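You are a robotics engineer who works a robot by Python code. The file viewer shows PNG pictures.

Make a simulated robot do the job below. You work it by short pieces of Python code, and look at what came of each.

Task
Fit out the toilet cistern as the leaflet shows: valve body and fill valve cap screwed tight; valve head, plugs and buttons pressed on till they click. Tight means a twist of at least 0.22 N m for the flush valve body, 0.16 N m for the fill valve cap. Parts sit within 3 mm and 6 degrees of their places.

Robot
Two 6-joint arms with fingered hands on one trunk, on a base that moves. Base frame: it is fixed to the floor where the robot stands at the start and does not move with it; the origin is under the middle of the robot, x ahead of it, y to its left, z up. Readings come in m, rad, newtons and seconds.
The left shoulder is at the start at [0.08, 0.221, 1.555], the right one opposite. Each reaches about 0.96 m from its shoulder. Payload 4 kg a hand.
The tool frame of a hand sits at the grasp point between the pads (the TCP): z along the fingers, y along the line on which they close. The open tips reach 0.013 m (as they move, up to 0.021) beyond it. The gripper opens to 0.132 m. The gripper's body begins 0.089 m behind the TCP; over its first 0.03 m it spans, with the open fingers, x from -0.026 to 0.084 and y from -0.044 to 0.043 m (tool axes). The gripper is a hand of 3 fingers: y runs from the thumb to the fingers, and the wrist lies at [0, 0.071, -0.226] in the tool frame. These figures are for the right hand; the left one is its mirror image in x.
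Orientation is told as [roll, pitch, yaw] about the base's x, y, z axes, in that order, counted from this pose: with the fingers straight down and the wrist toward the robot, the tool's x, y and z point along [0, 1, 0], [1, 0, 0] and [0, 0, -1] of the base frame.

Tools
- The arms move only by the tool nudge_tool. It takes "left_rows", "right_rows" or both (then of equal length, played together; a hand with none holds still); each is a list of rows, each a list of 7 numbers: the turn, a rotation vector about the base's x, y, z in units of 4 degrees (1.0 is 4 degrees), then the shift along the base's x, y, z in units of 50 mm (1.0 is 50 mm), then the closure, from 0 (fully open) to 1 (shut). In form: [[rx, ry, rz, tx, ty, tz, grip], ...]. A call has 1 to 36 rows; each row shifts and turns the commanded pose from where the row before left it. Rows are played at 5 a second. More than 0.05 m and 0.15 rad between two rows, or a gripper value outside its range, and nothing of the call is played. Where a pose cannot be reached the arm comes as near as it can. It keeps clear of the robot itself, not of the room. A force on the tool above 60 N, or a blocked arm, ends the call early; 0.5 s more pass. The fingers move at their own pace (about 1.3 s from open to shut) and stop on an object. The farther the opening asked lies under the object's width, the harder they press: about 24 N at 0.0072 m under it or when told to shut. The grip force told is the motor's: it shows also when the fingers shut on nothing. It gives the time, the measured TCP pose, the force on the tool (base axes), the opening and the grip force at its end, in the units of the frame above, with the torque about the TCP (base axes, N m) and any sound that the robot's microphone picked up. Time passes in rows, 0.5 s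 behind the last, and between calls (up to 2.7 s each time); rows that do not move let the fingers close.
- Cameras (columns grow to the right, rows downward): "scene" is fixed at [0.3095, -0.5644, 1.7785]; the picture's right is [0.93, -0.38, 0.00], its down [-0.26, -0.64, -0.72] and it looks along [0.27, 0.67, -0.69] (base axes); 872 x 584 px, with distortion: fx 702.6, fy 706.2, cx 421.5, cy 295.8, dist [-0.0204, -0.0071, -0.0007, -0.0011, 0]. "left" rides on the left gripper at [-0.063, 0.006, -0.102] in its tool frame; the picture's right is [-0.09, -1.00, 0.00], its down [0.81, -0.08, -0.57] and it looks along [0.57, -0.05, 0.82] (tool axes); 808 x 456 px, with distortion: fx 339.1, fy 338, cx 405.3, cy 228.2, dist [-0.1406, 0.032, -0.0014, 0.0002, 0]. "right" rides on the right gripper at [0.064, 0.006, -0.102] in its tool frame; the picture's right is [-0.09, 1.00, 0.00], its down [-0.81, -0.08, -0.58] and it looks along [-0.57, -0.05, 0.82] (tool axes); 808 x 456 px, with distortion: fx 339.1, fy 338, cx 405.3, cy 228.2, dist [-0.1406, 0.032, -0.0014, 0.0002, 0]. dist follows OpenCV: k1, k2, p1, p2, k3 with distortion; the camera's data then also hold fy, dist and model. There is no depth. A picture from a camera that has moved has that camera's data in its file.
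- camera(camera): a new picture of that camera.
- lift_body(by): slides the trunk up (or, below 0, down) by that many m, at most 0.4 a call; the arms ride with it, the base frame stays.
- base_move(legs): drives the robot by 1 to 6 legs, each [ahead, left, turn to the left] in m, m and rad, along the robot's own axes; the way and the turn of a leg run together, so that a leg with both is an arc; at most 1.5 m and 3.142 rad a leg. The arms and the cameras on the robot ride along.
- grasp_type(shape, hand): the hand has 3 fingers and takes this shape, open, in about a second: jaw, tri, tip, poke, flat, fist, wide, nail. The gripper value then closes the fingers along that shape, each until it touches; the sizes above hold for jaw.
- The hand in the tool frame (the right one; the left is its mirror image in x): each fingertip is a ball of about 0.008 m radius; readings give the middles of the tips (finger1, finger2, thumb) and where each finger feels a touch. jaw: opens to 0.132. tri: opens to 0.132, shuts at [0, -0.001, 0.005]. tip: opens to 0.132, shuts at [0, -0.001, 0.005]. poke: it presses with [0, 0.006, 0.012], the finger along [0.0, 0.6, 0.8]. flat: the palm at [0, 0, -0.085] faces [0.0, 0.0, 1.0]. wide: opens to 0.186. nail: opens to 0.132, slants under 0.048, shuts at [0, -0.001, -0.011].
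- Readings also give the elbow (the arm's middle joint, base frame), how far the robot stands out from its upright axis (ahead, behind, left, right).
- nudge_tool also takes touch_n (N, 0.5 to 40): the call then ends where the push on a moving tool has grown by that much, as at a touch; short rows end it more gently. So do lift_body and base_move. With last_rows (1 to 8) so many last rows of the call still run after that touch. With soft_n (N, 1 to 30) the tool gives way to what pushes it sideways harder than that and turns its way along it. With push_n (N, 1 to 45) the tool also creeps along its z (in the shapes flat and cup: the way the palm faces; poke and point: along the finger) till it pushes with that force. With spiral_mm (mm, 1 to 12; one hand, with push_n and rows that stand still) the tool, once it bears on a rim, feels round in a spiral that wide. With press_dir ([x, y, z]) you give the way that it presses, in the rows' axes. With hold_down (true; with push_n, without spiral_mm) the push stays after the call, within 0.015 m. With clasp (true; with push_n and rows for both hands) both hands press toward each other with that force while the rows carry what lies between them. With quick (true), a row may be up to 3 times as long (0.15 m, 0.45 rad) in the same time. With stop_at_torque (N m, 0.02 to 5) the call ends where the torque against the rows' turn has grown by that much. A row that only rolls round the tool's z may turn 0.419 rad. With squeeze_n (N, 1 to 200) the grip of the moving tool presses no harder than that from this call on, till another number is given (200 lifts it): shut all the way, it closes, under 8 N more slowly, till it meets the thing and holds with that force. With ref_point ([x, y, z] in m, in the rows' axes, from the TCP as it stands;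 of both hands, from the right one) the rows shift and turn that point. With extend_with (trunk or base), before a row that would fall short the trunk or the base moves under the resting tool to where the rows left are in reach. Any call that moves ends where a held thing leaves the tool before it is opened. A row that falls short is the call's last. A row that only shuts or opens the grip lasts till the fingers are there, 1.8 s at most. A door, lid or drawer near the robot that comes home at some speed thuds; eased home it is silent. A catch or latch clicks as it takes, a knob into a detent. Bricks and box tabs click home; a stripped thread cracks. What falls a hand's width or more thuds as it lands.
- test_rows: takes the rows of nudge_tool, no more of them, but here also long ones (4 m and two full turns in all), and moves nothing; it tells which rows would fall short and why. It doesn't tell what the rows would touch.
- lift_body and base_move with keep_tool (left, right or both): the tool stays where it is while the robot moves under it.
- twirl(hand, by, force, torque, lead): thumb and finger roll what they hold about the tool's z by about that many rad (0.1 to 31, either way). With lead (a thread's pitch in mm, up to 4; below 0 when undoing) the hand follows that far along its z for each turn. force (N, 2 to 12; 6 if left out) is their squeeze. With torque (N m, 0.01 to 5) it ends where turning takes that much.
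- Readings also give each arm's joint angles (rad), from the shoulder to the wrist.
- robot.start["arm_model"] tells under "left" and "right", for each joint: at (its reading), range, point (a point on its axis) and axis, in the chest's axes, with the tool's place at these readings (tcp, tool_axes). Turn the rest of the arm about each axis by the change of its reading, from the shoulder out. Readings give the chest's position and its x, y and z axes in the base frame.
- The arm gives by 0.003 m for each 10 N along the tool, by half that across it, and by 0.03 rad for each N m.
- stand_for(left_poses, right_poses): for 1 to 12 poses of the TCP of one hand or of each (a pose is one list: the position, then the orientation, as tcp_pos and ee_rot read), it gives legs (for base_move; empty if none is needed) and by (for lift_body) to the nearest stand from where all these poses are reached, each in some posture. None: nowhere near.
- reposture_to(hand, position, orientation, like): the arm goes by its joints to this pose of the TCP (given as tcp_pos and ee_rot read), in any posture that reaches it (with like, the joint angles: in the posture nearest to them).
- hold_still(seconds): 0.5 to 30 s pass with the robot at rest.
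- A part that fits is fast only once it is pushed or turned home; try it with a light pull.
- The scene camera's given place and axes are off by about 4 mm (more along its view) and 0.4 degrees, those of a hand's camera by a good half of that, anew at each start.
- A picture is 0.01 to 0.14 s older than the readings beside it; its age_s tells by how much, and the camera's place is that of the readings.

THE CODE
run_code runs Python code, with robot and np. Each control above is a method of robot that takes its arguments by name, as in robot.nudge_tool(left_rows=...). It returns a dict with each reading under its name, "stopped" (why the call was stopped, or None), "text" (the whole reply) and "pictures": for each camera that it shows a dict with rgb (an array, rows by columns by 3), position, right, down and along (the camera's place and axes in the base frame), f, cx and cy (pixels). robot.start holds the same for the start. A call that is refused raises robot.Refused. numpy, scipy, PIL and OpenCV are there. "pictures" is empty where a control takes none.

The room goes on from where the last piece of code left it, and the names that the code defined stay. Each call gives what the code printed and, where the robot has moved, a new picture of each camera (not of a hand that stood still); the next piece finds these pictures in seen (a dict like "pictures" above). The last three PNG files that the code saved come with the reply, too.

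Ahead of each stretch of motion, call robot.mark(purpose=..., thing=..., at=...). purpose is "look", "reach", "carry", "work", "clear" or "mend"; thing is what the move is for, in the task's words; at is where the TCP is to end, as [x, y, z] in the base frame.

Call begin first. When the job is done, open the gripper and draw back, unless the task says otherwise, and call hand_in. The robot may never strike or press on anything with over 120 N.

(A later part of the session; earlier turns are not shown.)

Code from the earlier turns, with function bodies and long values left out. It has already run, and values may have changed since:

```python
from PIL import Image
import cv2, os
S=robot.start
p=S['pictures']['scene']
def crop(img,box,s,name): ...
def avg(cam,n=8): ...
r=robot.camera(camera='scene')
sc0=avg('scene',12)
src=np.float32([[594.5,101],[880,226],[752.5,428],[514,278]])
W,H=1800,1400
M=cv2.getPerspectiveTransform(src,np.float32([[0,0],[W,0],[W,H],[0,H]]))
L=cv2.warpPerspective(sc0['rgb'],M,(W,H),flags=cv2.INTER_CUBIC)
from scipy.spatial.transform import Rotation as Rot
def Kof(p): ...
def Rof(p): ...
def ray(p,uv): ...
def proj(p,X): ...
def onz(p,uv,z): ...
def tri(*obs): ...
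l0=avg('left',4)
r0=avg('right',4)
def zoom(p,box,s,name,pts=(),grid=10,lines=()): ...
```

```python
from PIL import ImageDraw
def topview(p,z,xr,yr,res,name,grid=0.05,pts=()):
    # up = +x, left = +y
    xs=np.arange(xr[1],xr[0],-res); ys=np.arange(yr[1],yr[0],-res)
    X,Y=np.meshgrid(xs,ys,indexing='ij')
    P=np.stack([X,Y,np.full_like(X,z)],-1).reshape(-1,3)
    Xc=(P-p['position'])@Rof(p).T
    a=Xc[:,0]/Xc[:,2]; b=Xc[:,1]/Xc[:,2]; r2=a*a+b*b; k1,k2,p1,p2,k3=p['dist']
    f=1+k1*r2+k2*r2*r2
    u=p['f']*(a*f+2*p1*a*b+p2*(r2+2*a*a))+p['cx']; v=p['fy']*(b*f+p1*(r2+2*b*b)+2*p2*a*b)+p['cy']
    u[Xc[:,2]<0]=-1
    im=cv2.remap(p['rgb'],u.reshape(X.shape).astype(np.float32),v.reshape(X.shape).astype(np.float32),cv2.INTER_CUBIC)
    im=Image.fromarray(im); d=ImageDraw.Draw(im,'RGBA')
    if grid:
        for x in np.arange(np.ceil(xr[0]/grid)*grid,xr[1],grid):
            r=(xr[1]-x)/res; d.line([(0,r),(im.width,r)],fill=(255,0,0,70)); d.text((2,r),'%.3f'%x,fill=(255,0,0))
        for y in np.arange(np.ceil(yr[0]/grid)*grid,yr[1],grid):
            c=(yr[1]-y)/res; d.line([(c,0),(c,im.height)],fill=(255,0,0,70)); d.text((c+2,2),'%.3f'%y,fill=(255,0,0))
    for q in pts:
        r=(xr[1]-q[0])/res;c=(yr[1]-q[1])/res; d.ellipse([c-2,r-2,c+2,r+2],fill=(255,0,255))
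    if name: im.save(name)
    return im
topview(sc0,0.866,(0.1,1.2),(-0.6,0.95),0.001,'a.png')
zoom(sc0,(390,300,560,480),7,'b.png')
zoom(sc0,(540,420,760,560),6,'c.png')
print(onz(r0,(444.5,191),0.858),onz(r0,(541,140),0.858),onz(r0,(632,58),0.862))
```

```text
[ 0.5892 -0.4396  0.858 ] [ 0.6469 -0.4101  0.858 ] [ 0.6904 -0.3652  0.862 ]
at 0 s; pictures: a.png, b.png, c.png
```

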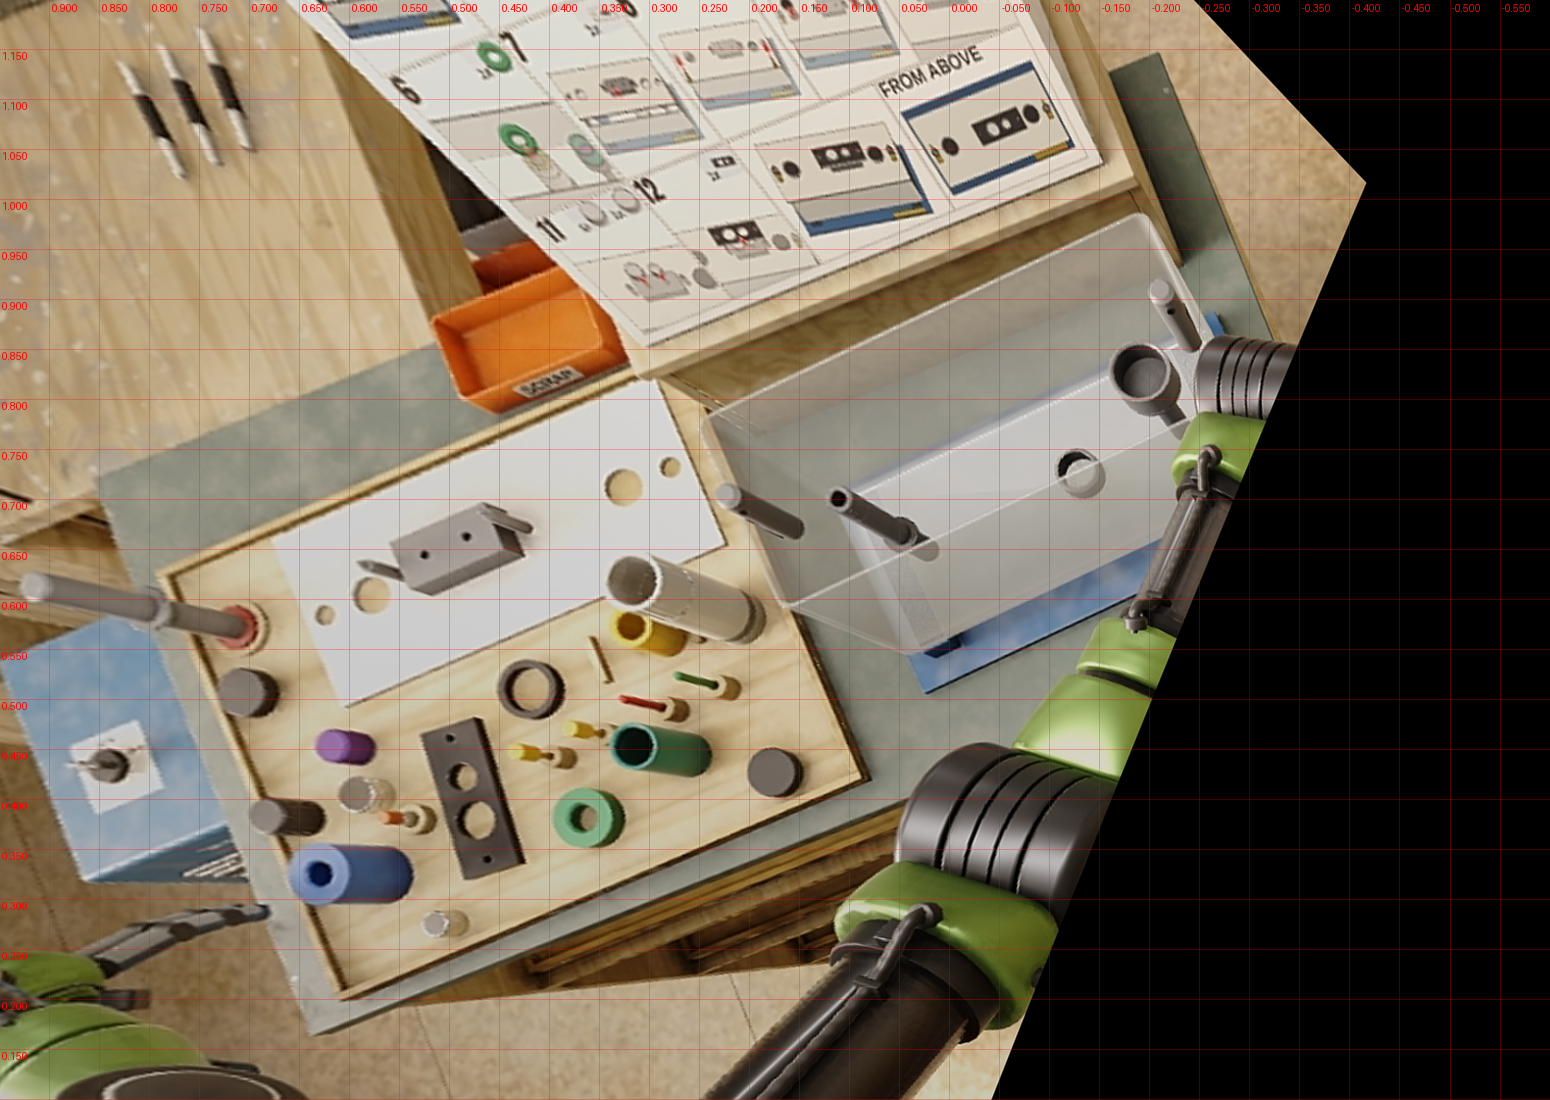

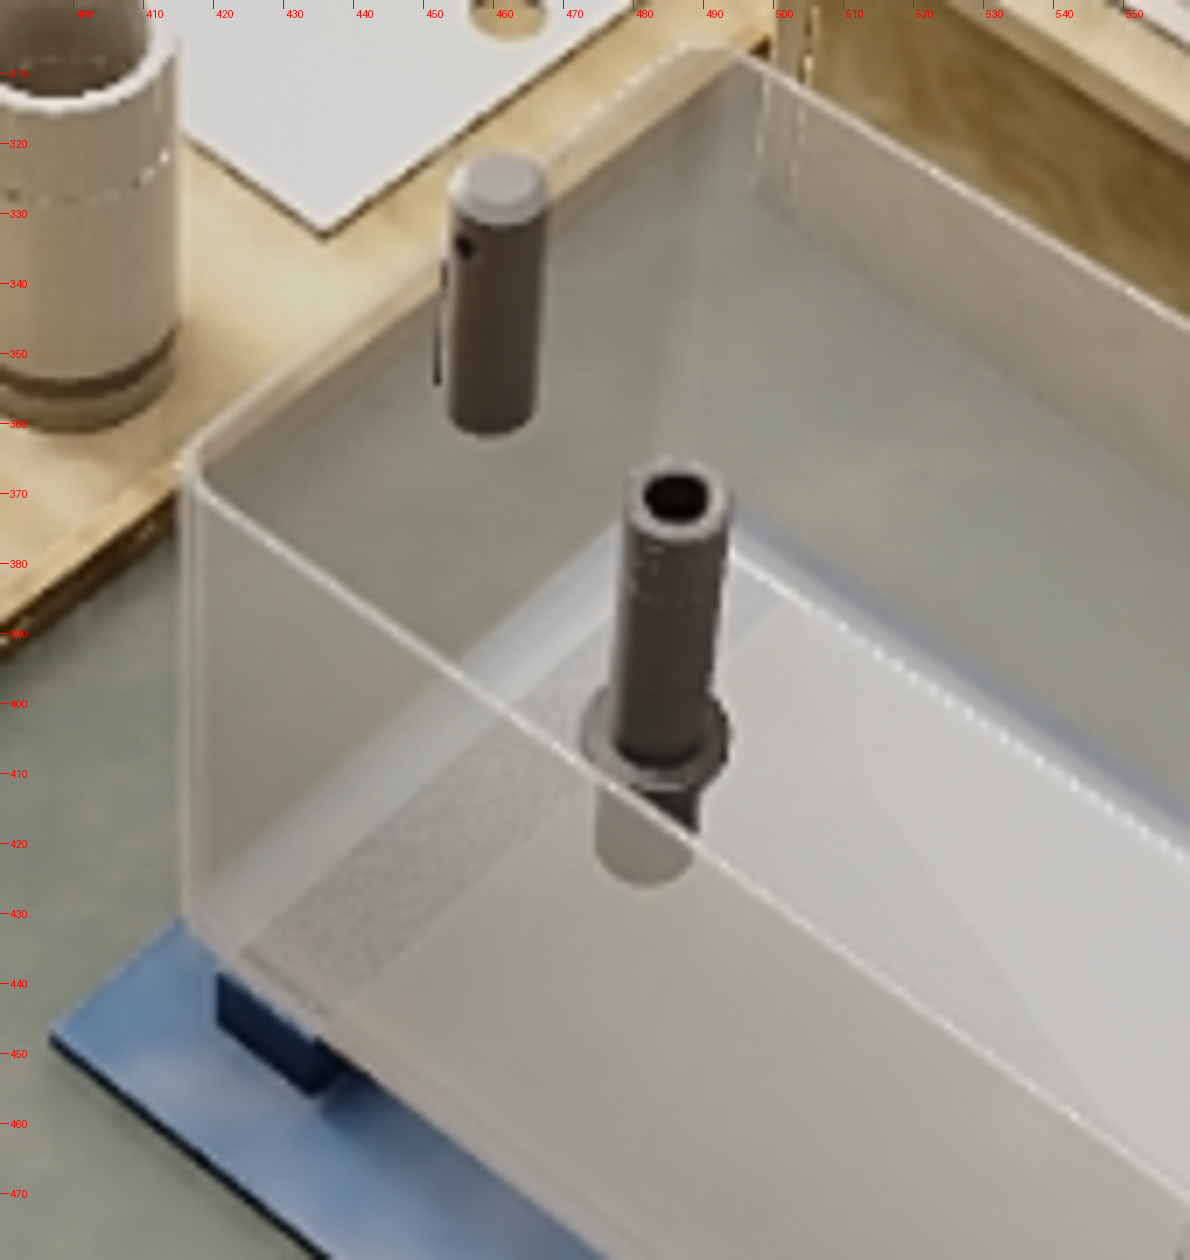

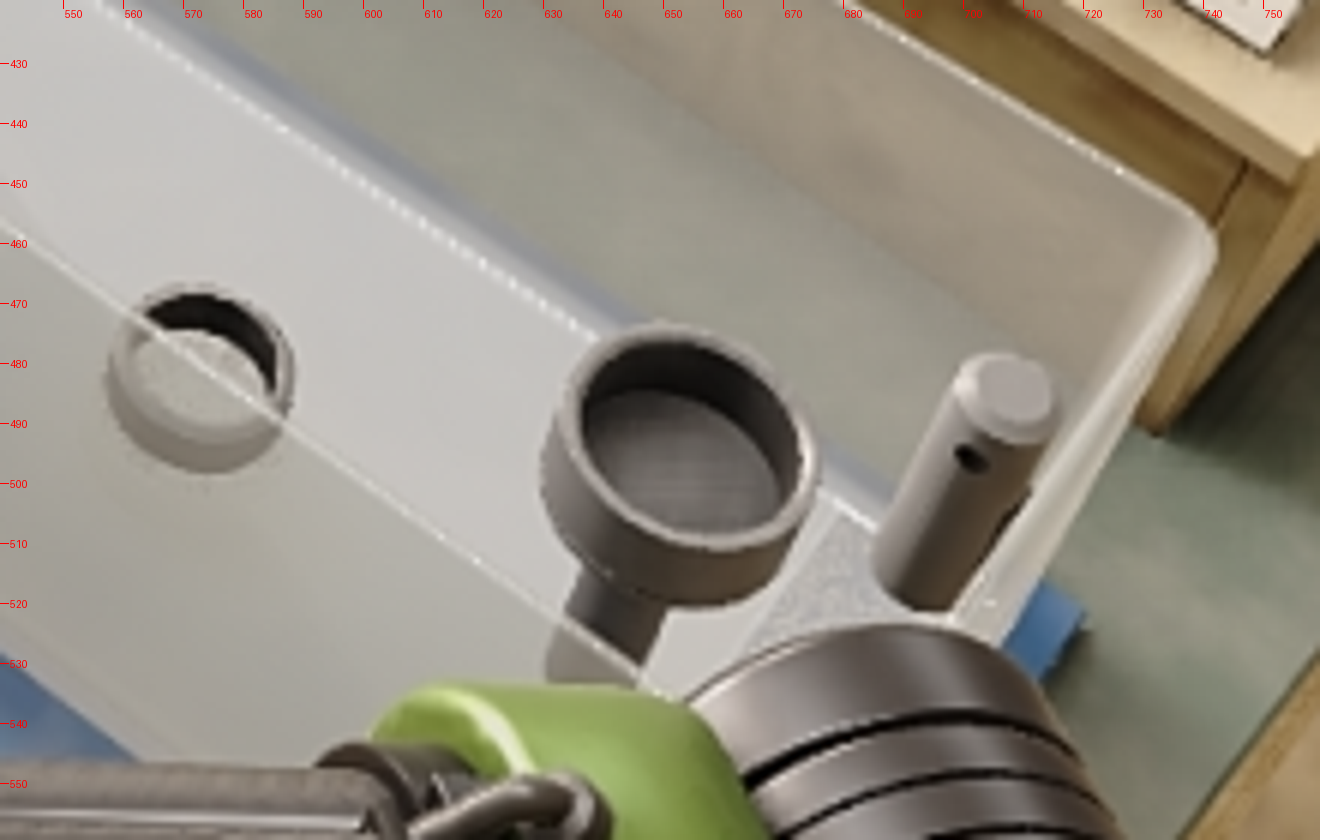

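```python
TH=np.radians(21.6); EA=np.array([np.cos(TH),np.sin(TH),0]); EL=np.array([-np.sin(TH),np.cos(TH),0]); EZ=np.array([0,0,1.])
def AL(X): X=np.array(X,float); return np.array([X@EA,X@EL,X[2]])
def W(a,l,z): return a*EA+l*EL+z*EZ
ZT=0.866
def cyl(name,top,bot_front,wpx,z0=ZT):
    # top centre px, lowest px of the foot, width px at top
    from scipy.optimize import least_squares
    def f(v):
        x,y,h,r=v; c=np.array([x,y,z0+h]); t=np.linspace(0,2*np.pi,180)
        o=np.c_[r*np.cos(t),r*np.sin(t),0*t]
        ut=proj(sc0,c+o); ub=proj(sc0,np.array([x,y,z0])+o)
        return np.r_[proj(sc0,c)-top,ub[:,1].max()-bot_front,np.ptp(ut[:,0])-wpx]
    x0=onz(sc0,top,z0+.02); s=least_squares(f,[x0[0],x0[1],.02,.02]).x
    print('%-8s xy %.3f %.3f  AL %.3f %.3f  h %.1f d %.1f'%(name,s[0],s[1],*AL([s[0],s[1],0])[:2],s[2]*1e3,s[3]*2e3)); return s
R0={}
for a in [('float',(209.8,242),271.3,31.5),('cap',(233.3,221),237.5,17.7),('tablet',(273.3,231),244,16.5),('plugL',(287.5,201),211.3,22.5),('btnB',(252.5,243.5),255,18.5),('btnS',(194,285),295.3,15),
          ('piston',(243.8,254),271.2,7),('gasket',(326,284),296.8,30.7),('gring',(266.3,321),337.4,33.5),('cup',(312.3,329),361.5,26),('plugR',(319.5,389.5),404.3,29.5),
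          ('head',(374.8,310.5),332.5,22),('body',(398,305),361,32.5),('tube',(309,144.7),199,12.7),('pinL',(292.7,288.5),308,9),('pinR',(312,304),323,9),('red',(335.5,317.5),342,4.3),('green',(357,334.5),359,4.3)]:
    R0[a[0]]=cyl(*a)
for n,uv in dict(c1=(292.5,230.3),c2=(357.5,193.5),c3=(435.5,332.5),s1=(332,214.7),b1=(347.5,225),b2=(442.2,288),s2=(461.7,301)).items(): print(n,AL(onz(sc0,uv,ZT+.003)))
for z in (1.0,1.02,1.04):
    print(z,[AL(onz(sc0,uv,z)) for uv in [(414,366),(491,304),(744,459),(460.7,326),(707,485.5),(486,370.5),(654.5,492)]])
for z in (0.88,0.89): print(z,[AL(onz(sc0,uv,z)) for uv in [(481.5,420.5),(573.5,486),(639,529),(414,432)]])
print(AL(onz(sc0,(396.5,447),0.862)),AL(onz(sc0,(720.5,521),0.862)),AL(onz(r0,(632,58),0.862)))
```

```text
float    xy 0.325 0.568  AL 0.512 0.409  h 49.0 d 59.8
cap      xy 0.382 0.645  AL 0.593 0.459  h 28.7 d 35.7
tablet   xy 0.452 0.592  AL 0.638 0.384  h 20.3 d 33.3
plugL    xy 0.507 0.697  AL 0.728 0.462  h 9.5 d 48.4
btnB     xy 0.405 0.576  AL 0.589 0.387  h 14.5 d 36.7
btnS     xy 0.276 0.498  AL 0.440 0.361  h 13.5 d 27.6
piston   xy 0.380 0.521  AL 0.545 0.345  h 38.1 d 13.3
gasket   xy 0.510 0.415  AL 0.627 0.198  h 5.7 d 58.2
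gring    xy 0.382 0.356  AL 0.486 0.190  h 11.0 d 59.4
cup      xy 0.446 0.261  AL 0.510 0.079  h 57.5 d 43.4
plugR    xy 0.427 0.172  AL 0.461 0.003  h 7.9 d 48.1
head     xy 0.564 0.284  AL 0.629 0.057  h 35.8 d 38.9
body     xy 0.582 0.212  AL 0.620 -0.017  h 107.8 d 53.2
tube     xy 0.571 0.707  AL 0.791 0.447  h 128.4 d 26.3
pinL     xy 0.442 0.388  AL 0.554 0.198  h 41.5 d 16.2
pinR     xy 0.464 0.337  AL 0.556 0.143  h 40.0 d 15.9
red      xy 0.490 0.272  AL 0.556 0.073  h 57.4 d 7.3
green    xy 0.511 0.221  AL 0.557 0.017  h 57.4 d 7.2
c1 [0.6795 0.3787 0.869 ]
c2 [0.8608 0.3855 0.869 ]
c3 [ 0.6912 -0.0336  0.869 ]
s1 [0.7721 0.3639 0.869 ]
b1 [0.7735 0.3136 0.869 ]
b2 [0.7813 0.04   0.869 ]
s2 [ 0.7827 -0.0101  0.869 ]
1.0 [array([ 0.5339, -0.1468,  1.    ]), array([ 0.7103, -0.1375,  1.    ]), array([ 0.7358, -0.5587,  1.    ]), array([ 0.6408, -0.1378,  1.    ]), array([ 0.666 , -0.5453,  1.    ]), array([ 0.6034, -0.2249,  1.    ]), array([ 0.6103, -0.5043,  1.    ])]
1.02 [array([ 0.5222, -0.1594,  1.02  ]), array([ 0.6941, -0.1503,  1.02  ]), array([ 0.7189, -0.5608,  1.02  ]), array([ 0.6264, -0.1506,  1.02  ]), array([ 0.6509, -0.5477,  1.02  ]), array([ 0.59  , -0.2355,  1.02  ]), array([ 0.5966, -0.5077,  1.02  ])]
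1.04 [array([ 0.5106, -0.1721,  1.04  ]), array([ 0.6779, -0.1632,  1.04  ]), array([ 0.7021, -0.5629,  1.04  ]), array([ 0.612 , -0.1635,  1.04  ]), array([ 0.6359, -0.5501,  1.04  ]), array([ 0.5765, -0.2461,  1.04  ]), array([ 0.583 , -0.5112,  1.04  ])]
0.88 [array([ 0.604 , -0.2252,  0.88  ]), array([ 0.6155, -0.3963,  0.88  ]), array([ 0.6272, -0.5007,  0.88  ]), array([ 0.5128, -0.168 ,  0.88  ])]
0.89 [array([ 0.5982, -0.2298,  0.89  ]), array([ 0.6095, -0.399 ,  0.89  ]), array([ 0.6211, -0.5023,  0.89  ]), array([ 0.508 , -0.1732,  0.89  ])]
[ 0.4829 -0.1602  0.862 ] [ 0.7324 -0.5722  0.862 ] [ 0.5075 -0.5937  0.862 ]
at 0 s; pictures: none, as the robot has not moved
```

```python
from scipy.optimize import least_squares
AM=S['arm_model']
RD=np.array([[0,1,0],[1,0,0],[0,0,-1.]]).T   # columns: tool axes, fingers down
def rv(v): return Rot.from_rotvec(v).as_matrix()
def Rz(a): return rv([0,0,a])
def rpy2R(e): return Rot.from_euler('xyz',e).as_matrix()@RD
def R2rpy(R): return Rot.from_matrix(R@RD.T).as_euler('xyz')
def rod(a,t):
    K=np.array([[0,-a[2],a[1]],[a[2],0,-a[0]],[-a[1],a[0],0]]); return np.eye(3)+np.sin(t)*K+(1-np.cos(t))*K@K
IDX=[0,1,3,4,5,6]
def fk(h,q,jac=False):
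    m=AM[h]; R=np.eye(3); t=np.zeros(3); ax=[];pt=[]
    for i in IDX:
        a=np.array(m['axis'][i]); a=a/np.linalg.norm(a); p=np.array(m['point'][i])
        ax.append(R@a); pt.append(R@p+t)
        Ri=rod(a,q[i]-m['at'][i]); t=R@(p-Ri@p)+t; R=R@Ri
    T=np.array(m['tool_axes']).T; U,_,Vt=np.linalg.svd(T); T=U@Vt
    P=R@np.array(m['tcp'])+t
    if jac:
        J=np.array([np.r_[np.cross(a,P-p),a] for a,p in zip(ax,pt)]).T
        return P,R@T,J,pt
    return P,R@T
def ik(h,P,R,q0,chest,it=60):
    # chest=(pos,heading)
    C=Rz(chest[1]); Pc=C.T@(np.array(P)-chest[0]); Rc=C.T@R
    q=np.array(q0,float); rg=np.array(AM[h]['range'])
    for k in range(it):
        p,r,J,_=fk(h,q,True); e=np.r_[Pc-p,Rot.from_matrix(Rc@r.T).as_rotvec()]
        if np.linalg.norm(e[:3])<3e-4 and np.linalg.norm(e[3:])<2e-3: return q,True
        w=np.array([1,1,1,.3,.3,.3]); Jw=J*w[:,None]
        dq=np.linalg.solve(Jw.T@Jw+1e-4*np.eye(6),Jw.T@(e*w)); dq*=min(1,0.4/np.abs(dq).max())
        q[IDX]+=dq; q=np.clip(q,rg[:,0],rg[:,1])
    return q,False
def Ryaw(deg): return Rz(TH+np.radians(deg))@RD   # yaw relative to the table
def scan(h,P,chest,q0=None,yaws=range(0,-361,-30)):
    out=[]
    q=np.array(AM[h]['at']) if q0 is None else q0
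    for y in yaws:
        q2,ok=ik(h,P,Ryaw(y),q,chest)
        if ok: q=q2
        out.append((y,ok,np.round(q2,2)))
    return out
ch=(np.array([0,0,1.5]),0.0)
for y,ok,q in scan('left',W(0.55,0.1,0.9),ch,yaws=range(0,361,20)): print(y,ok,q)
print()
for y,ok,q in scan('left',W(0.55,0.1,0.9),ch,yaws=range(0,-361,-20)): print(y,ok,q)
```

```text
0 False [ 0.22  0.25  0.    1.4   0.14 -2.01  0.22]
20 False [ 0.27  0.23  0.    1.41  0.37 -2.01  0.6 ]
40 False [ 0.31  0.19  0.    1.45  0.55 -2.01  0.94]
60 True [ 0.34  0.14  0.    1.52  0.66 -1.95  1.24]
80 True [ 0.36  0.07  0.    1.6   0.7  -1.75  1.51]
100 True [ 0.36  0.01  0.    1.67  0.68 -1.53  1.79]
120 True [ 0.34 -0.05  0.    1.74  0.6  -1.31  2.09]
140 True [ 0.29 -0.1   0.    1.79  0.42 -1.12  2.46]
160 True [ 0.22 -0.13  0.    1.81  0.15 -1.    2.91]
180 False [ 0.15 -0.11  0.    1.81 -0.17 -1.02  3.  ]
200 False [ 0.08 -0.03  0.    1.76 -0.43 -1.18  3.  ]
220 False [ 0.05  0.09  0.    1.65 -0.59 -1.37  3.  ]
240 False [ 0.07  0.23  0.    1.49 -0.68 -1.55  3.  ]
260 False [ 0.13  0.38  0.    1.28 -0.7  -1.69  3.  ]
280 False [ 0.22  0.54  0.    1.   -0.67 -1.76  3.  ]
300 False [ 0.32  0.91  0.    0.25 -0.56 -1.59  3.  ]
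320 False [ 0.48  0.82  0.    0.41 -0.39 -1.72  3.  ]
340 False [ 0.16  0.25  0.    1.4  -0.12 -2.01 -0.18]
360 False [ 0.22  0.25  0.    1.4   0.14 -2.01  0.22]

0 False [ 0.22  0.25  0.    1.4   0.14 -2.01  0.22]
-20 False [ 0.16  0.25  0.    1.4  -0.12 -2.01 -0.18]
-40 False [ 0.11  0.24  0.    1.41 -0.36 -2.01 -0.57]
-60 False [ 0.07  0.2   0.    1.44 -0.53 -2.01 -0.91]
-80 True [ 0.03  0.14  0.    1.51 -0.65 -1.96 -1.21]
-100 True [ 0.01  0.08  0.    1.59 -0.7  -1.77 -1.49]
-120 True [ 0.01  0.01  0.    1.66 -0.69 -1.55 -1.76]
-140 True [ 0.04 -0.05  0.    1.73 -0.61 -1.33 -2.06]
-160 True [ 0.08 -0.1   0.    1.78 -0.44 -1.14 -2.42]
-180 True [ 0.15 -0.12  0.    1.81 -0.17 -1.01 -2.87]
-200 False [ 0.22 -0.11  0.    1.81  0.15 -1.01 -3.  ]
-220 False [ 0.29 -0.04  0.    1.77  0.41 -1.16 -3.  ]
-240 False [ 0.32  0.08  0.    1.66  0.58 -1.36 -3.  ]
-260 False [ 0.31  0.22  0.    1.51  0.67 -1.53 -3.  ]
-280 False [ 0.25  0.36  0.    1.3   0.7  -1.68 -3.  ]
-300 False [ 0.17  0.52  0.    1.03  0.67 -1.75 -3.  ]
-320 False [ 0.06  0.9   0.    0.26  0.57 -1.58 -3.  ]
-340 False [-0.08  0.84  0.    0.35  0.45 -1.64 -3.  ]
-360 False [ 0.22  0.25  0.    1.4   0.14 -2.01  0.22]
at 0 s; pictures: none, as the robot has not moved
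```

```python
QN=np.array([0.3,0.1,0,1.5,0.68,-1.6,1.7])
def chest_for(sa,sl,sz,psi):
    hd=TH+np.radians(psi); sh=W(sa,sl,sz); return (sh-Rz(hd)@np.array([0.0764,0.2202,0]),hd)
def yawrange(P,ch):
    ok=[]
    for rng in (range(90,261,10),range(80,-41,-10)):
        q=QN.copy()
        for y in rng:
            q2,o=ik('left',P,Ryaw(y),q,ch,25)
            if o: ok.append(y); q=q2
    return (min(ok),max(ok)) if ok else None
keys=dict(float=(.512,.409,.905),tube=(.791,.447,.98),plugL=(.728,.462,.872),plugR=(.461,.003,.872),lid=(.777,.19,.88),body=(.62,-.017,.96),bodyUp=(.62,-.017,1.16),pipe=(.6,-.228,.96),pipeUp=(.6,-.228,1.10),out=(.61,-.4,.895),outUp=(.61,-.4,1.16),plate=(.61,-.4,1.08),cuph=(.62,-.5,1.02),post=(.61,-.55,1.06))
import time
for st in [(0.2,0.0,1.5,-40),(0.24,0.0,1.5,-45),(0.24,0.0,1.56,-45),(0.2,0.03,1.45,-40)]:
    t=time.time(); ch=chest_for(*st); print(st,AL(ch[0]),{k:yawrange(W(*v),ch) for k,v in keys.items()},round(time.time()-t,1))
```

```text
(0.2, 0.0, 1.5, -40) [-0.0001 -0.1196  1.5   ] {'float': (-40, 220), 'tube': None, 'plugL': None, 'plugR': (70, 170), 'lid': (120, 190), 'body': (80, 170), 'bodyUp': (120, 160), 'pipe': (50, 140), 'pipeUp': (80, 140), 'out': (20, 130), 'outUp': (60, 120), 'plate': (40, 120), 'cuph': (30, 120), 'post': (40, 120)} 7.4
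(0.24, 0.0, 1.5, -45) [ 0.0303 -0.1017  1.5   ] {'float': (-40, 230), 'tube': (180, 210), 'plugL': None, 'plugR': (70, 170), 'lid': (90, 190), 'body': (80, 170), 'bodyUp': (130, 160), 'pipe': (50, 140), 'pipeUp': (80, 130), 'out': (-30, 120), 'outUp': (60, 120), 'plate': (40, 120), 'cuph': (0, 120), 'post': (20, 110)} 7.2
(0.24, 0.0, 1.56, -45) [ 0.0303 -0.1017  1.56  ] {'float': (-40, 230), 'tube': None, 'plugL': None, 'plugR': (50, 170), 'lid': (130, 190), 'body': (70, 170), 'bodyUp': (110, 160), 'pipe': (30, 140), 'pipeUp': (70, 140), 'out': (30, 120), 'outUp': (50, 120), 'plate': (30, 120), 'cuph': (30, 120), 'post': (40, 110)} 7.5
(0.2, 0.03, 1.45, -40) [-0.0001 -0.0896  1.45  ] {'float': (-40, 220), 'tube': (170, 200), 'plugL': (180, 210), 'plugR': (80, 160), 'lid': (80, 180), 'body': (90, 160), 'bodyUp': (140, 160), 'pipe': (50, 140), 'pipeUp': (80, 130), 'out': (10, 120), 'outUp': (60, 120), 'plate': (50, 120), 'cuph': (30, 120), 'post': (50, 110)} 7.2
at 0 s; pictures: none, as the robot has not moved
```

```python
def pose(al,yaw): return list(map(float,np.r_[W(*al),R2rpy(Ryaw(yaw))]))
for ps in ([pose(keys['cuph'],60),pose(keys['out'],35),pose((.627,.198,.87),110)],
           [pose(keys['cuph'],60),pose(keys['out'],35),pose(keys['tube'],185),pose(keys['plugL'],190),pose(keys['post'],90)],
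           [pose((0.95,-0.1,1.0),140)],[pose((1.0,-0.1,1.1),140)]):
    r=robot.stand_for(left_poses=ps); print({k:v for k,v in r.items() if k in('legs','by','text')})
```

```text
{'text': 'legs: [[0.15, -0.15, 0.0], [0.0, 0.0, -0.262]]\nby: -0.1', 'legs': [[0.15, -0.15, 0.0], [0.0, 0.0, -0.262]], 'by': -0.1}
{'text': 'legs: [[0.075, 0.0, 0.0], [0.0, 0.0, -0.524]]\nby: -0.2', 'legs': [[0.075, 0.0, 0.0], [0.0, 0.0, -0.524]], 'by': -0.2}
{'text': 'legs: [[0.075, 0.075, 0.0], [0.0, 0.0, -0.524]]\nby: -0.3', 'legs': [[0.075, 0.075, 0.0], [0.0, 0.0, -0.524]], 'by': -0.3}
{'text': 'legs: [[0.075, 0.075, 0.0], [0.0, 0.0, -1.047]]\nby: -0.2', 'legs': [[0.075, 0.075, 0.0], [0.0, 0.0, -1.047]], 'by': -0.2}
at 0 s; pictures: scene
```

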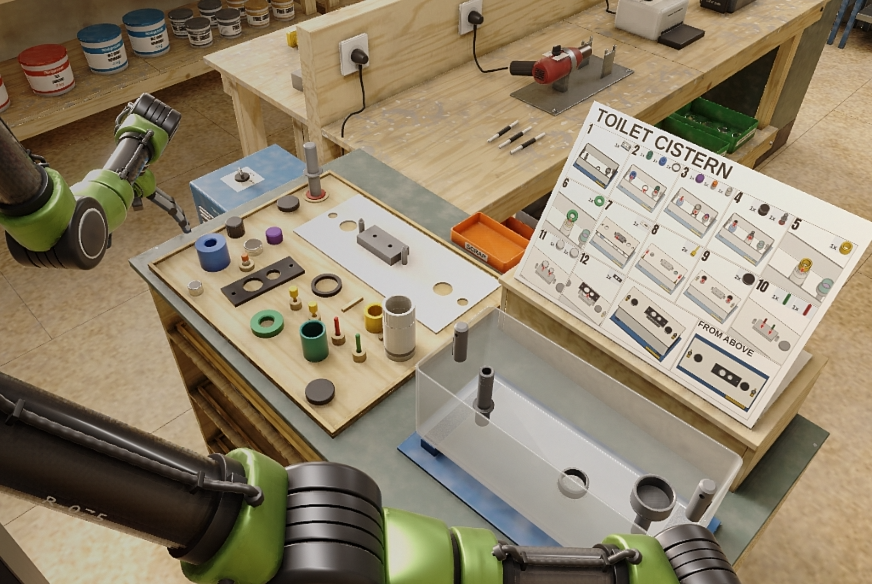

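```python
keys['gasket']=(.627,.198,.87); keys['cup']=(.51,.079,.91); keys['cupUp']=(.51,.079,1.1); keys['lidUp']=(.61,-.38,1.11)
for st in [(0.26,0.06,1.5,-45),(0.26,0.1,1.5,-45),(0.26,0.06,1.44,-45),(0.26,0.1,1.44,-45),(0.26,0.08,1.56,-45)]:
    t=time.time(); ch=chest_for(*st); print(st,AL(ch[0]),{k:yawrange(W(*v),ch) for k,v in keys.items()},round(time.time()-t,1))
```

```text
(0.26, 0.06, 1.5, -45) [ 0.0503 -0.0417  1.5   ] {'float': (-40, 220), 'tube': (130, 210), 'plugL': (150, 210), 'plugR': (50, 160), 'lid': (-40, 180), 'body': (70, 160), 'bodyUp': (120, 150), 'pipe': (40, 130), 'pipeUp': (70, 130), 'out': (20, 120), 'outUp': (50, 110), 'plate': (30, 110), 'cuph': (30, 110), 'post': (50, 110), 'gasket': (-40, 190), 'cup': (80, 170), 'cupUp': (130, 130), 'lidUp': (40, 120)} 10.4
(0.26, 0.1, 1.5, -45) [ 0.0503 -0.0017  1.5   ] {'float': (-40, 220), 'tube': (-40, 200), 'plugL': (130, 210), 'plugR': (40, 150), 'lid': (-40, 180), 'body': (70, 150), 'bodyUp': (110, 150), 'pipe': (30, 120), 'pipeUp': (60, 120), 'out': (40, 110), 'outUp': (40, 110), 'plate': (20, 110), 'cuph': (60, 110), 'post': (80, 110), 'gasket': (80, 190), 'cup': (70, 170), 'cupUp': (120, 120), 'lidUp': (30, 110)} 13.6
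(0.26, 0.06, 1.44, -45) [ 0.0503 -0.0417  1.44  ] {'float': (-40, 220), 'tube': (-40, 200), 'plugL': (-40, 210), 'plugR': (70, 160), 'lid': (-40, 180), 'body': (90, 160), 'bodyUp': None, 'pipe': (50, 130), 'pipeUp': (80, 120), 'out': (-30, 120), 'outUp': (60, 110), 'plate': (40, 110), 'cuph': (20, 110), 'post': (40, 110), 'gasket': (100, 190), 'cup': (100, 170), 'cupUp': None, 'lidUp': (50, 110)} 14.6
(0.26, 0.1, 1.44, -45) [ 0.0503 -0.0017  1.44  ] {'float': (-40, 220), 'tube': (-40, 200), 'plugL': (-40, 210), 'plugR': (60, 140), 'lid': (70, 180), 'body': (80, 150), 'bodyUp': None, 'pipe': (50, 120), 'pipeUp': (70, 120), 'out': (10, 110), 'outUp': (50, 110), 'plate': (40, 110), 'cuph': (40, 110), 'post': (60, 110), 'gasket': (90, 180), 'cup': (90, 170), 'cupUp': None, 'lidUp': (50, 110)} 14.3
(0.26, 0.08, 1.56, -45) [ 0.0503 -0.0217  1.56  ] {'float': (-40, 220), 'tube': (150, 200), 'plugL': (180, 210), 'plugR': (30, 150), 'lid': (80, 180), 'body': (60, 150), 'bodyUp': (100, 150), 'pipe': (20, 130), 'pipeUp': (50, 130), 'out': (60, 120), 'outUp': (30, 110), 'plate': (10, 110), 'cuph': (70, 110), 'post': (90, 110), 'gasket': (-40, 190), 'cup': (60, 170), 'cupUp': (110, 170), 'lidUp': (30, 110)} 13.5
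at 0 s; pictures: none, as the robot has not moved
```

```python
from scipy.spatial.transform import Slerp
ST=dict(S)   # last readings
LOG=[]
def upd(r,show=True):
    global ST
    for k,v in r.items():
        if k!='pictures': ST[k]=v
    LOG.append({k:v for k,v in r.items() if k!='pictures'})
    if show: rep(r)
    return r
def TP(): return np.array(ST['left_tcp_pos'],float)
def TR(): return rpy2R(ST['left_ee_rot'])
def yawof(R): return (np.degrees(np.arctan2(R[1,1],R[0,1])-TH)+100)%360-100
def rep(r):
    e=np.degrees(ST['left_ee_rot'])
    print('t',ST['time'],'stop',r.get('stopped'),'| AL',AL(TP()),'rp %.1f %.1f yaw %.1f'%(e[0],e[1],yawof(TR())),'F',ST['left_force'],'M',ST['left_moment'],'open',ST['left_opening'],'gf',ST['left_grip_force'],'q',np.round(ST['left_joint angles'],2),'chz',ST['chest position'][2])
    known=('time','left_tcp','left_ee','left_force','left_moment','left_opening','left_grip_force','left_shape','left_fingertips','left_joint','left_elbow','right_','trunk travel','robot x','stands out','chest')
    for l in r['text'].split('\n'):
        if l.strip() and not l.startswith(known): print('   >',l)
def chest_now():
    ax=np.array(ST['chest axes']); return (np.array(ST['chest position']),np.arctan2(ax[0][1],ax[0][0]))
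GRIP=0.0
def g_of(o): return float(np.clip(1-o/0.132,0,1))
def mkpath(wps,smooth=3,w=0.14):
    # wps: (pos or None, R or yaw or None, grip or None, step m per row)
    P=[TP()];Rs=[TR()];G=[GRIP];ss=[0.];t=[0.]
    for i,(p,R,g,v) in enumerate(wps):
        p=P[-1] if p is None else np.array(p,float)
        R=Rs[-1] if R is None else (Ryaw(R) if np.isscalar(R) else R)
        g=G[-1] if g is None else g
        ang=Rot.from_matrix(R@Rs[-1].T).magnitude()
        t.append(t[-1]+max(np.linalg.norm(p-P[-1])/v,ang/w,1e-3)); P.append(p);Rs.append(R);G.append(g)
    n=max(1,int(np.ceil(t[-1]-1e-6))); s=np.interp(np.linspace(0,t[-1],n+1),t,np.arange(len(t)))
    P=np.array(P); idx=np.arange(len(t))
    pp=np.c_[[np.interp(s,idx,P[:,k]) for k in range(3)]].T
    def sm(a):
        if smooth<=1: return a
        a=np.concatenate([np.repeat(a[:1],smooth-1,0),a,np.repeat(a[-1:],smooth-1,0)]); return np.mean([a[k:len(a)-(smooth-1)+k] for k in range(smooth)],0)
    pp=sm(pp); tt=sm(np.linspace(0,t[-1],n+1)); s2=np.clip(np.interp(tt,t,idx),0,idx[-1])
    RR=Slerp(idx,Rot.from_matrix(Rs))(s2).as_matrix(); gg=np.interp(s2,idx,G)
    return pp,RR,gg
def torows(pp,RR,gg):
    return [[*map(float,Rot.from_matrix(RR[i]@RR[i-1].T).as_rotvec()/np.radians(4)),*map(float,(pp[i]-pp[i-1])/0.05),float(np.clip(gg[i],0,1))] for i in range(1,len(pp))]
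def check(pp,RR,ch=None,q=None,verbose=False):
    q=np.array(ST['left_joint angles']) if q is None else q; ch=ch or chest_now(); bad=[];Q=[];el=[]
    for i in range(len(pp)):
        q,ok=ik('left',pp[i],RR[i],q,ch,30); Q.append(q.copy()); el.append(Rz(ch[1])@fk('left',q,True)[3][2]+ch[0])
        if not ok: bad.append(i)
    Q=np.array(Q); el=np.array(el)
    print('rows',len(pp)-1,'bad',bad,'qmin',Q.min(0).round(2),'qmax',Q.max(0).round(2),'elbow zmin %.3f'%el[:,2].min())
    if verbose: print(Q.round(2))
    return bad
def go(wps,smooth=3,w=0.14,dry=False,force=False,**kw):
    global GRIP
    pp,RR,gg=mkpath(wps,smooth,w); rows=torows(pp,RR,gg); bad=check(pp,RR)
    if dry:
        print(robot.test_rows(left_rows=rows[:36])['text']); return pp,RR,gg
    if bad and not force: raise Exception('path not feasible')
    for k in range(0,len(rows),36):
        r=robot.nudge_tool(left_rows=rows[k:k+36],**kw); GRIP=rows[k:k+36][-1][6]; upd(r)
        if r['stopped']: break
    return r
PICS={}
def snap(name,n=3,cams=('left',)):
    out=[]
    for c in cams:
        p=avg(c,n); p['tcp']=TP(); p['R']=TR(); p['cam']=c; p['tips']=ST['left_fingertips']; PICS[name+('' if c=='left' else '_'+c)]=p; out.append(p)
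    return out[0]
def mark(purpose,thing,at): robot.mark(purpose=purpose,thing=thing,at=[float(v) for v in at])
l0.update(tcp=TP(),R=TR(),cam='left'); PICS['start']=l0
# stand
C1=W(0.05,-0.027,0); H1=TH+np.radians(-45)
pre=Rz(-H1)@(W(0.64,0.2,1.07)-C1); print(pre,np.degrees(H1))
az=np.radians(62); out=np.array([np.cos(az),np.sin(az),0]); side=np.cross(EZ,out)
def tiltout(yaw,deg): return rv(-side*np.radians(deg))@Ryaw(yaw)
wp=[([0.22,0.62,1.0],tiltout(-10,10),None,0.03),([0.235,0.61,1.06],tiltout(40,24),None,.04),([0.24,0.59,1.07],tiltout(100,12),None,.04),(pre,155,g_of(0.09),.04)]
_=go(wp,dry=True)
```

```text
[0.2567 0.5777 1.07  ] -23.4
rows 26 bad [3, 4, 5, 6, 7, 8, 9, 10, 11, 12, 13, 14, 15, 16, 17, 18, 19, 20, 21] qmin [ 1.1   0.03  0.    1.41 -0.65 -2.01 -1.22] qmax [ 1.32  0.19  0.    1.98  0.74 -1.77  2.03] elbow zmin 1.182
left hand would fall short: row 4, 5, 6, 7, 8, 9, 10, 11, 12, 13, 14, 15, 16, 17, 18, 19, 20, 21, 22, 23, 24, 25 (row 4: joint 5 at its end (1 is at the shoulder); short by 0.017 m and 0.14 rad; another posture of the arm reaches the last pose; with extend_with the robot looks for a place from which the rows are in reach)
left fingertips at the last pose, as now bent (base frame): [[0.183, 0.593, 1.066], [0.181, 0.569, 1.066], [0.331, 0.572, 1.066]]
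at 0 s; pictures: scene
```

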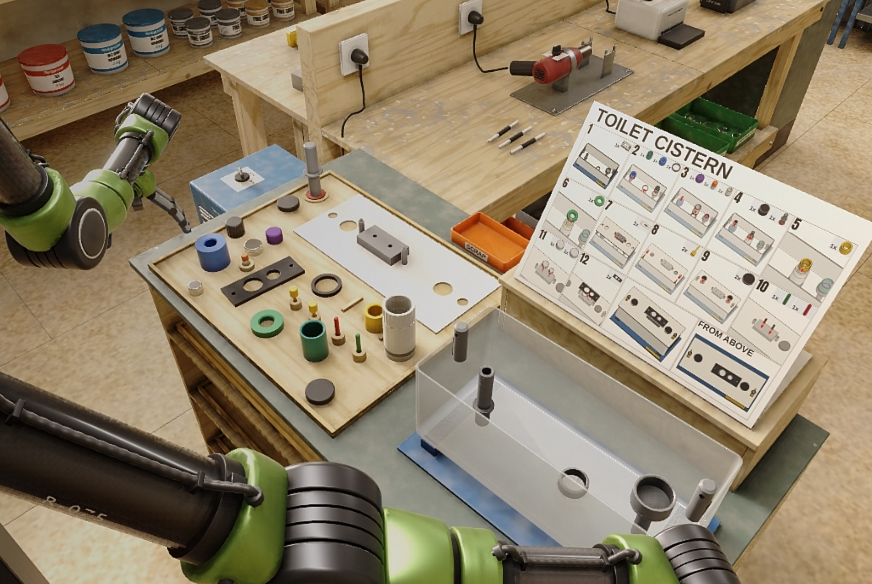

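```python
pre=Rz(-H1)@(W(0.64,0.2,1.05)-C1)
wp=[([0.23,0.645,0.99],tiltout(-8,22),None,0.03),([0.26,0.66,1.04],tiltout(40,36),None,.04),([0.26,0.63,1.05],tiltout(105,24),None,.04),(pre,165,g_of(0.09),.04)]
pp,RR,gg=mkpath(wp); check(pp,RR,verbose=True)
```

```text
rows 28 bad [12, 13, 14, 15, 16, 17] qmin [ 1.1  -0.01  0.    1.41 -0.65 -2.01 -1.22] qmax [ 1.33  0.19  0.    1.98  0.7  -1.63  2.13] elbow zmin 1.180
[[ 1.1   0.19  0.    1.41 -0.65 -1.89 -1.22]
 [ 1.1   0.18  0.    1.45 -0.64 -1.89 -1.19]
 [ 1.11  0.15  0.    1.52 -0.61 -1.89 -1.13]
 [ 1.11  0.11  0.    1.61 -0.57 -1.87 -1.04]
 [ 1.12  0.07  0.    1.69 -0.54 -1.85 -0.93]
 [ 1.13  0.06  0.    1.73 -0.48 -1.88 -0.83]
 [ 1.14  0.07  0.    1.75 -0.4  -1.92 -0.72]
 [ 1.16  0.08  0.    1.77 -0.32 -1.95 -0.6 ]
 [ 1.17  0.08  0.    1.79 -0.23 -1.97 -0.47]
 [ 1.18  0.08  0.    1.81 -0.15 -1.99 -0.34]
 [ 1.2   0.07  0.    1.83 -0.06 -1.99 -0.21]
 [ 1.21  0.07  0.    1.85  0.02 -2.   -0.07]
 [ 1.22  0.08  0.    1.85  0.1  -2.01  0.07]
 [ 1.23  0.08  0.    1.85  0.19 -2.01  0.21]
 [ 1.25  0.08  0.    1.85  0.28 -2.01  0.34]
 [ 1.26  0.08  0.    1.85  0.36 -2.01  0.48]
 [ 1.28  0.08  0.    1.85  0.45 -2.01  0.62]
 [ 1.3   0.07  0.    1.86  0.53 -2.01  0.75]
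 [ 1.32  0.07  0.    1.87  0.61 -1.98  0.88]
 [ 1.33  0.05  0.    1.88  0.67 -1.94  1.01]
 [ 1.32  0.04  0.    1.89  0.69 -1.9   1.16]
 [ 1.31  0.03  0.    1.91  0.7  -1.86  1.3 ]
 [ 1.3   0.03  0.    1.92  0.7  -1.82  1.44]
 [ 1.3   0.02  0.    1.93  0.7  -1.78  1.58]
 [ 1.29  0.01  0.    1.95  0.69 -1.74  1.72]
 [ 1.28  0.    0.    1.96  0.67 -1.7   1.86]
 [ 1.28 -0.01  0.    1.97  0.65 -1.66  1.99]
 [ 1.28 -0.01  0.    1.97  0.64 -1.64  2.08]
 [ 1.27 -0.01  0.    1.98  0.63 -1.63  2.13]]
at 0 s; pictures: none, as the robot has not moved
```

```python
wp=[([0.235,0.655,0.995],tiltout(-8,26),None,0.03),([0.265,0.68,1.045],tiltout(40,44),None,.04),([0.26,0.64,1.05],tiltout(105,30),None,.04),(pre,165,g_of(0.09),.04)]
mark('reach','ring seal (gasket)',W(.627,.198,.87))
go(wp)
snap('a1')
print(ST['robot x, y, heading'],ST['chest position'],ST['chest axes'])
```

```text
rows 29 bad [] qmin [ 1.1  -0.01  0.    1.41 -0.65 -1.93 -1.22] qmax [ 1.35  0.19  0.    1.98  0.69 -1.63  2.13] elbow zmin 1.180
t 7.2 stop None | AL [0.4504 0.4426 1.0498] rp -0.1 -0.1 yaw 164.8 F [0.2, 0.3, 0.3] M [-0.01, 0.0, 0.02] open 0.09 gf 0.1 q [ 1.28 -0.02  0.    1.98  0.64 -1.63  2.12] chz 1.5552
   > left joints allow a turn about the tool's z of: [0.524, -0.873]
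[-0.0024, -0.001, 0.003] [0.003, 0.0013, 1.5552] [[1.0, 0.0, -0.0021], [0.0, 1.0, -0.0002], [0.0021, 0.0002, 1.0]]
at 7 s; pictures: scene, left
```

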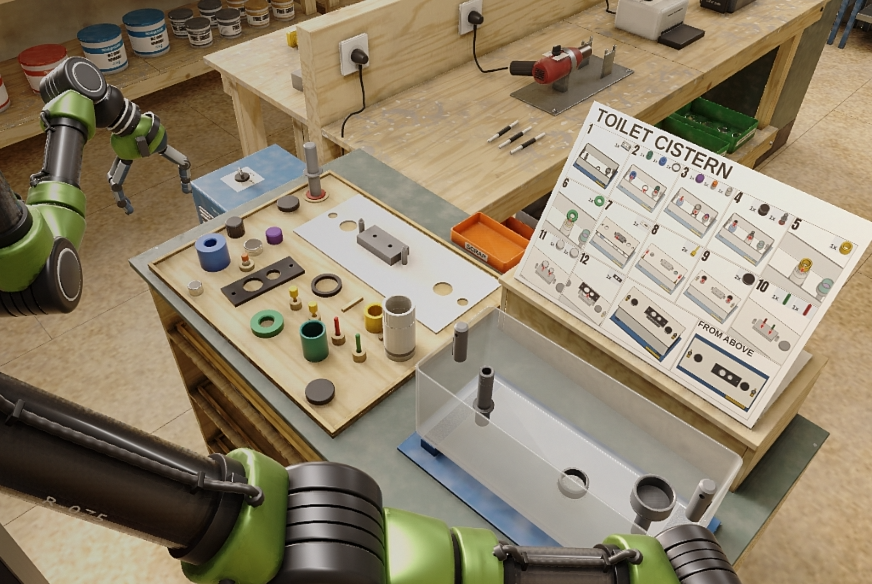

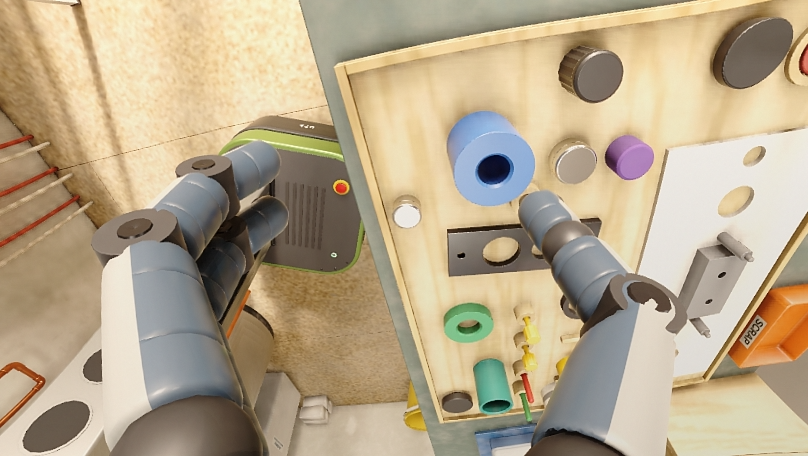

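```python
p=PICS['a1']
for z in (0.15,0.25,0.35):
    print(z,onz(p,[(255,125),(300,133),(338,145),(364,230),(357,262),(335,273),(270,265)],z)[:,:2].round(3).tolist())
topview(p,0.25,(-0.4,0.6),(-0.5,0.5),0.0012,'a.png',grid=0.1)
topview(sc0,0.0,(0.0,1.0),(-0.2,0.9),0.0012,'b.png',grid=0.1)
```

```text
0.15 [[-0.143, 0.238], [-0.002, 0.237], [0.119, 0.22], [0.244, -0.086], [0.238, -0.244], [0.158, -0.321], [-0.106, -0.336]]
0.25 [[-0.105, 0.278], [0.023, 0.277], [0.131, 0.262], [0.244, -0.014], [0.238, -0.156], [0.166, -0.225], [-0.071, -0.238]]
0.35 [[-0.066, 0.318], [0.047, 0.317], [0.144, 0.304], [0.244, 0.059], [0.239, -0.068], [0.175, -0.129], [-0.036, -0.141]]
at 7 s; pictures: a.png, b.png
```

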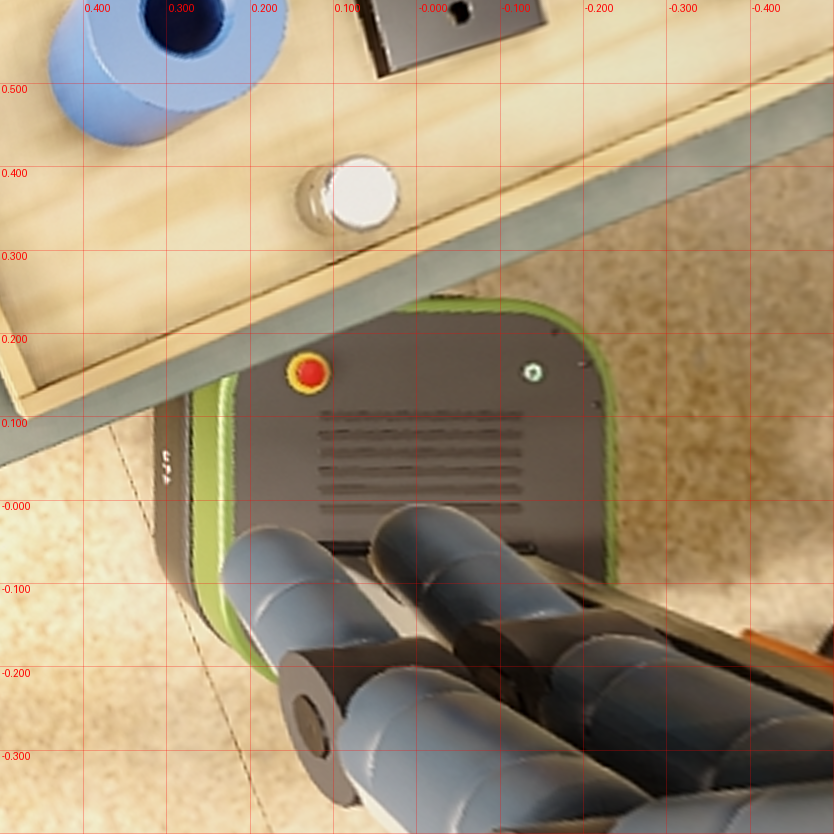

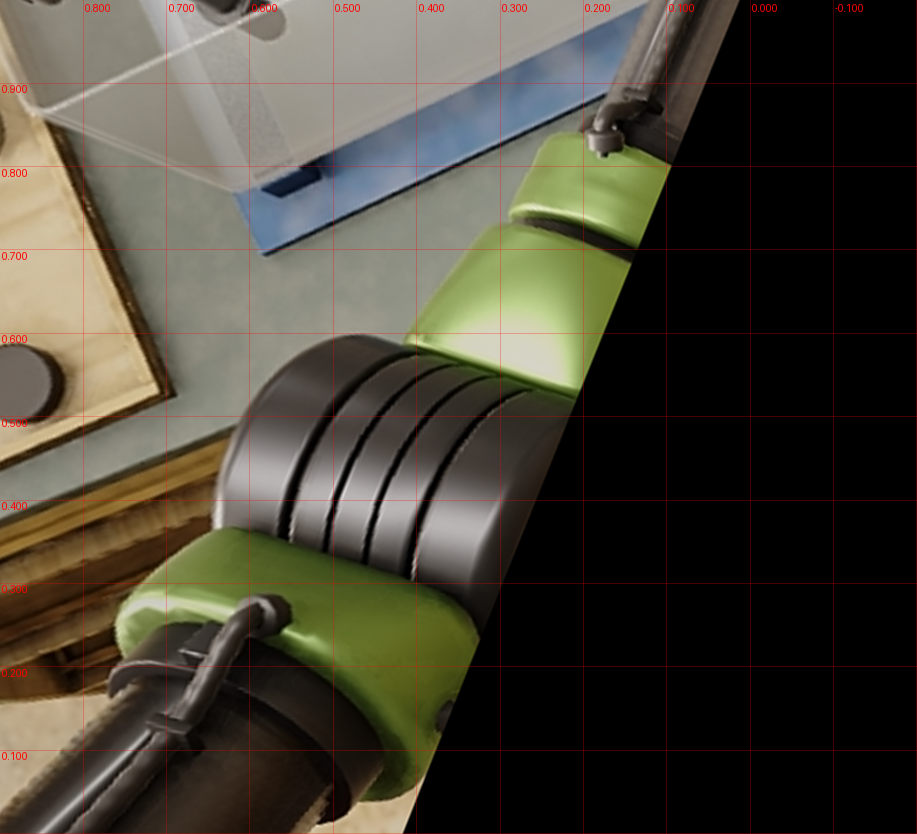

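```python
r=upd(robot.base_move(legs=[[0.052,0.002,-0.408]]))
print(ST['robot x, y, heading'],ST['chest position'],ST['chest axes'],ST['right_tcp_pos'])
snap('a2'); snap('a2',cams=('scene',),n=8)
```

```text
t 8.9 stop None | AL [0.6325 0.2025 1.0502] rp -0.1 -0.1 yaw 141.7 F [-0.5, -0.7, 0.8] M [0.04, 0.0, -0.01] open 0.09 gf 0.1 q [ 1.28 -0.02  0.    1.98  0.63 -1.63  2.13] chz 1.5552
[0.0513, -0.0072, -0.404] [0.0533, -0.0086, 1.5552] [[0.9187, -0.3949, -0.0015], [0.3949, 0.9187, -0.0008], [0.0017, 0.0001, 1.0]] [0.4152, -0.5992, 0.9442]
at 9 s; pictures: scene, right, left
```

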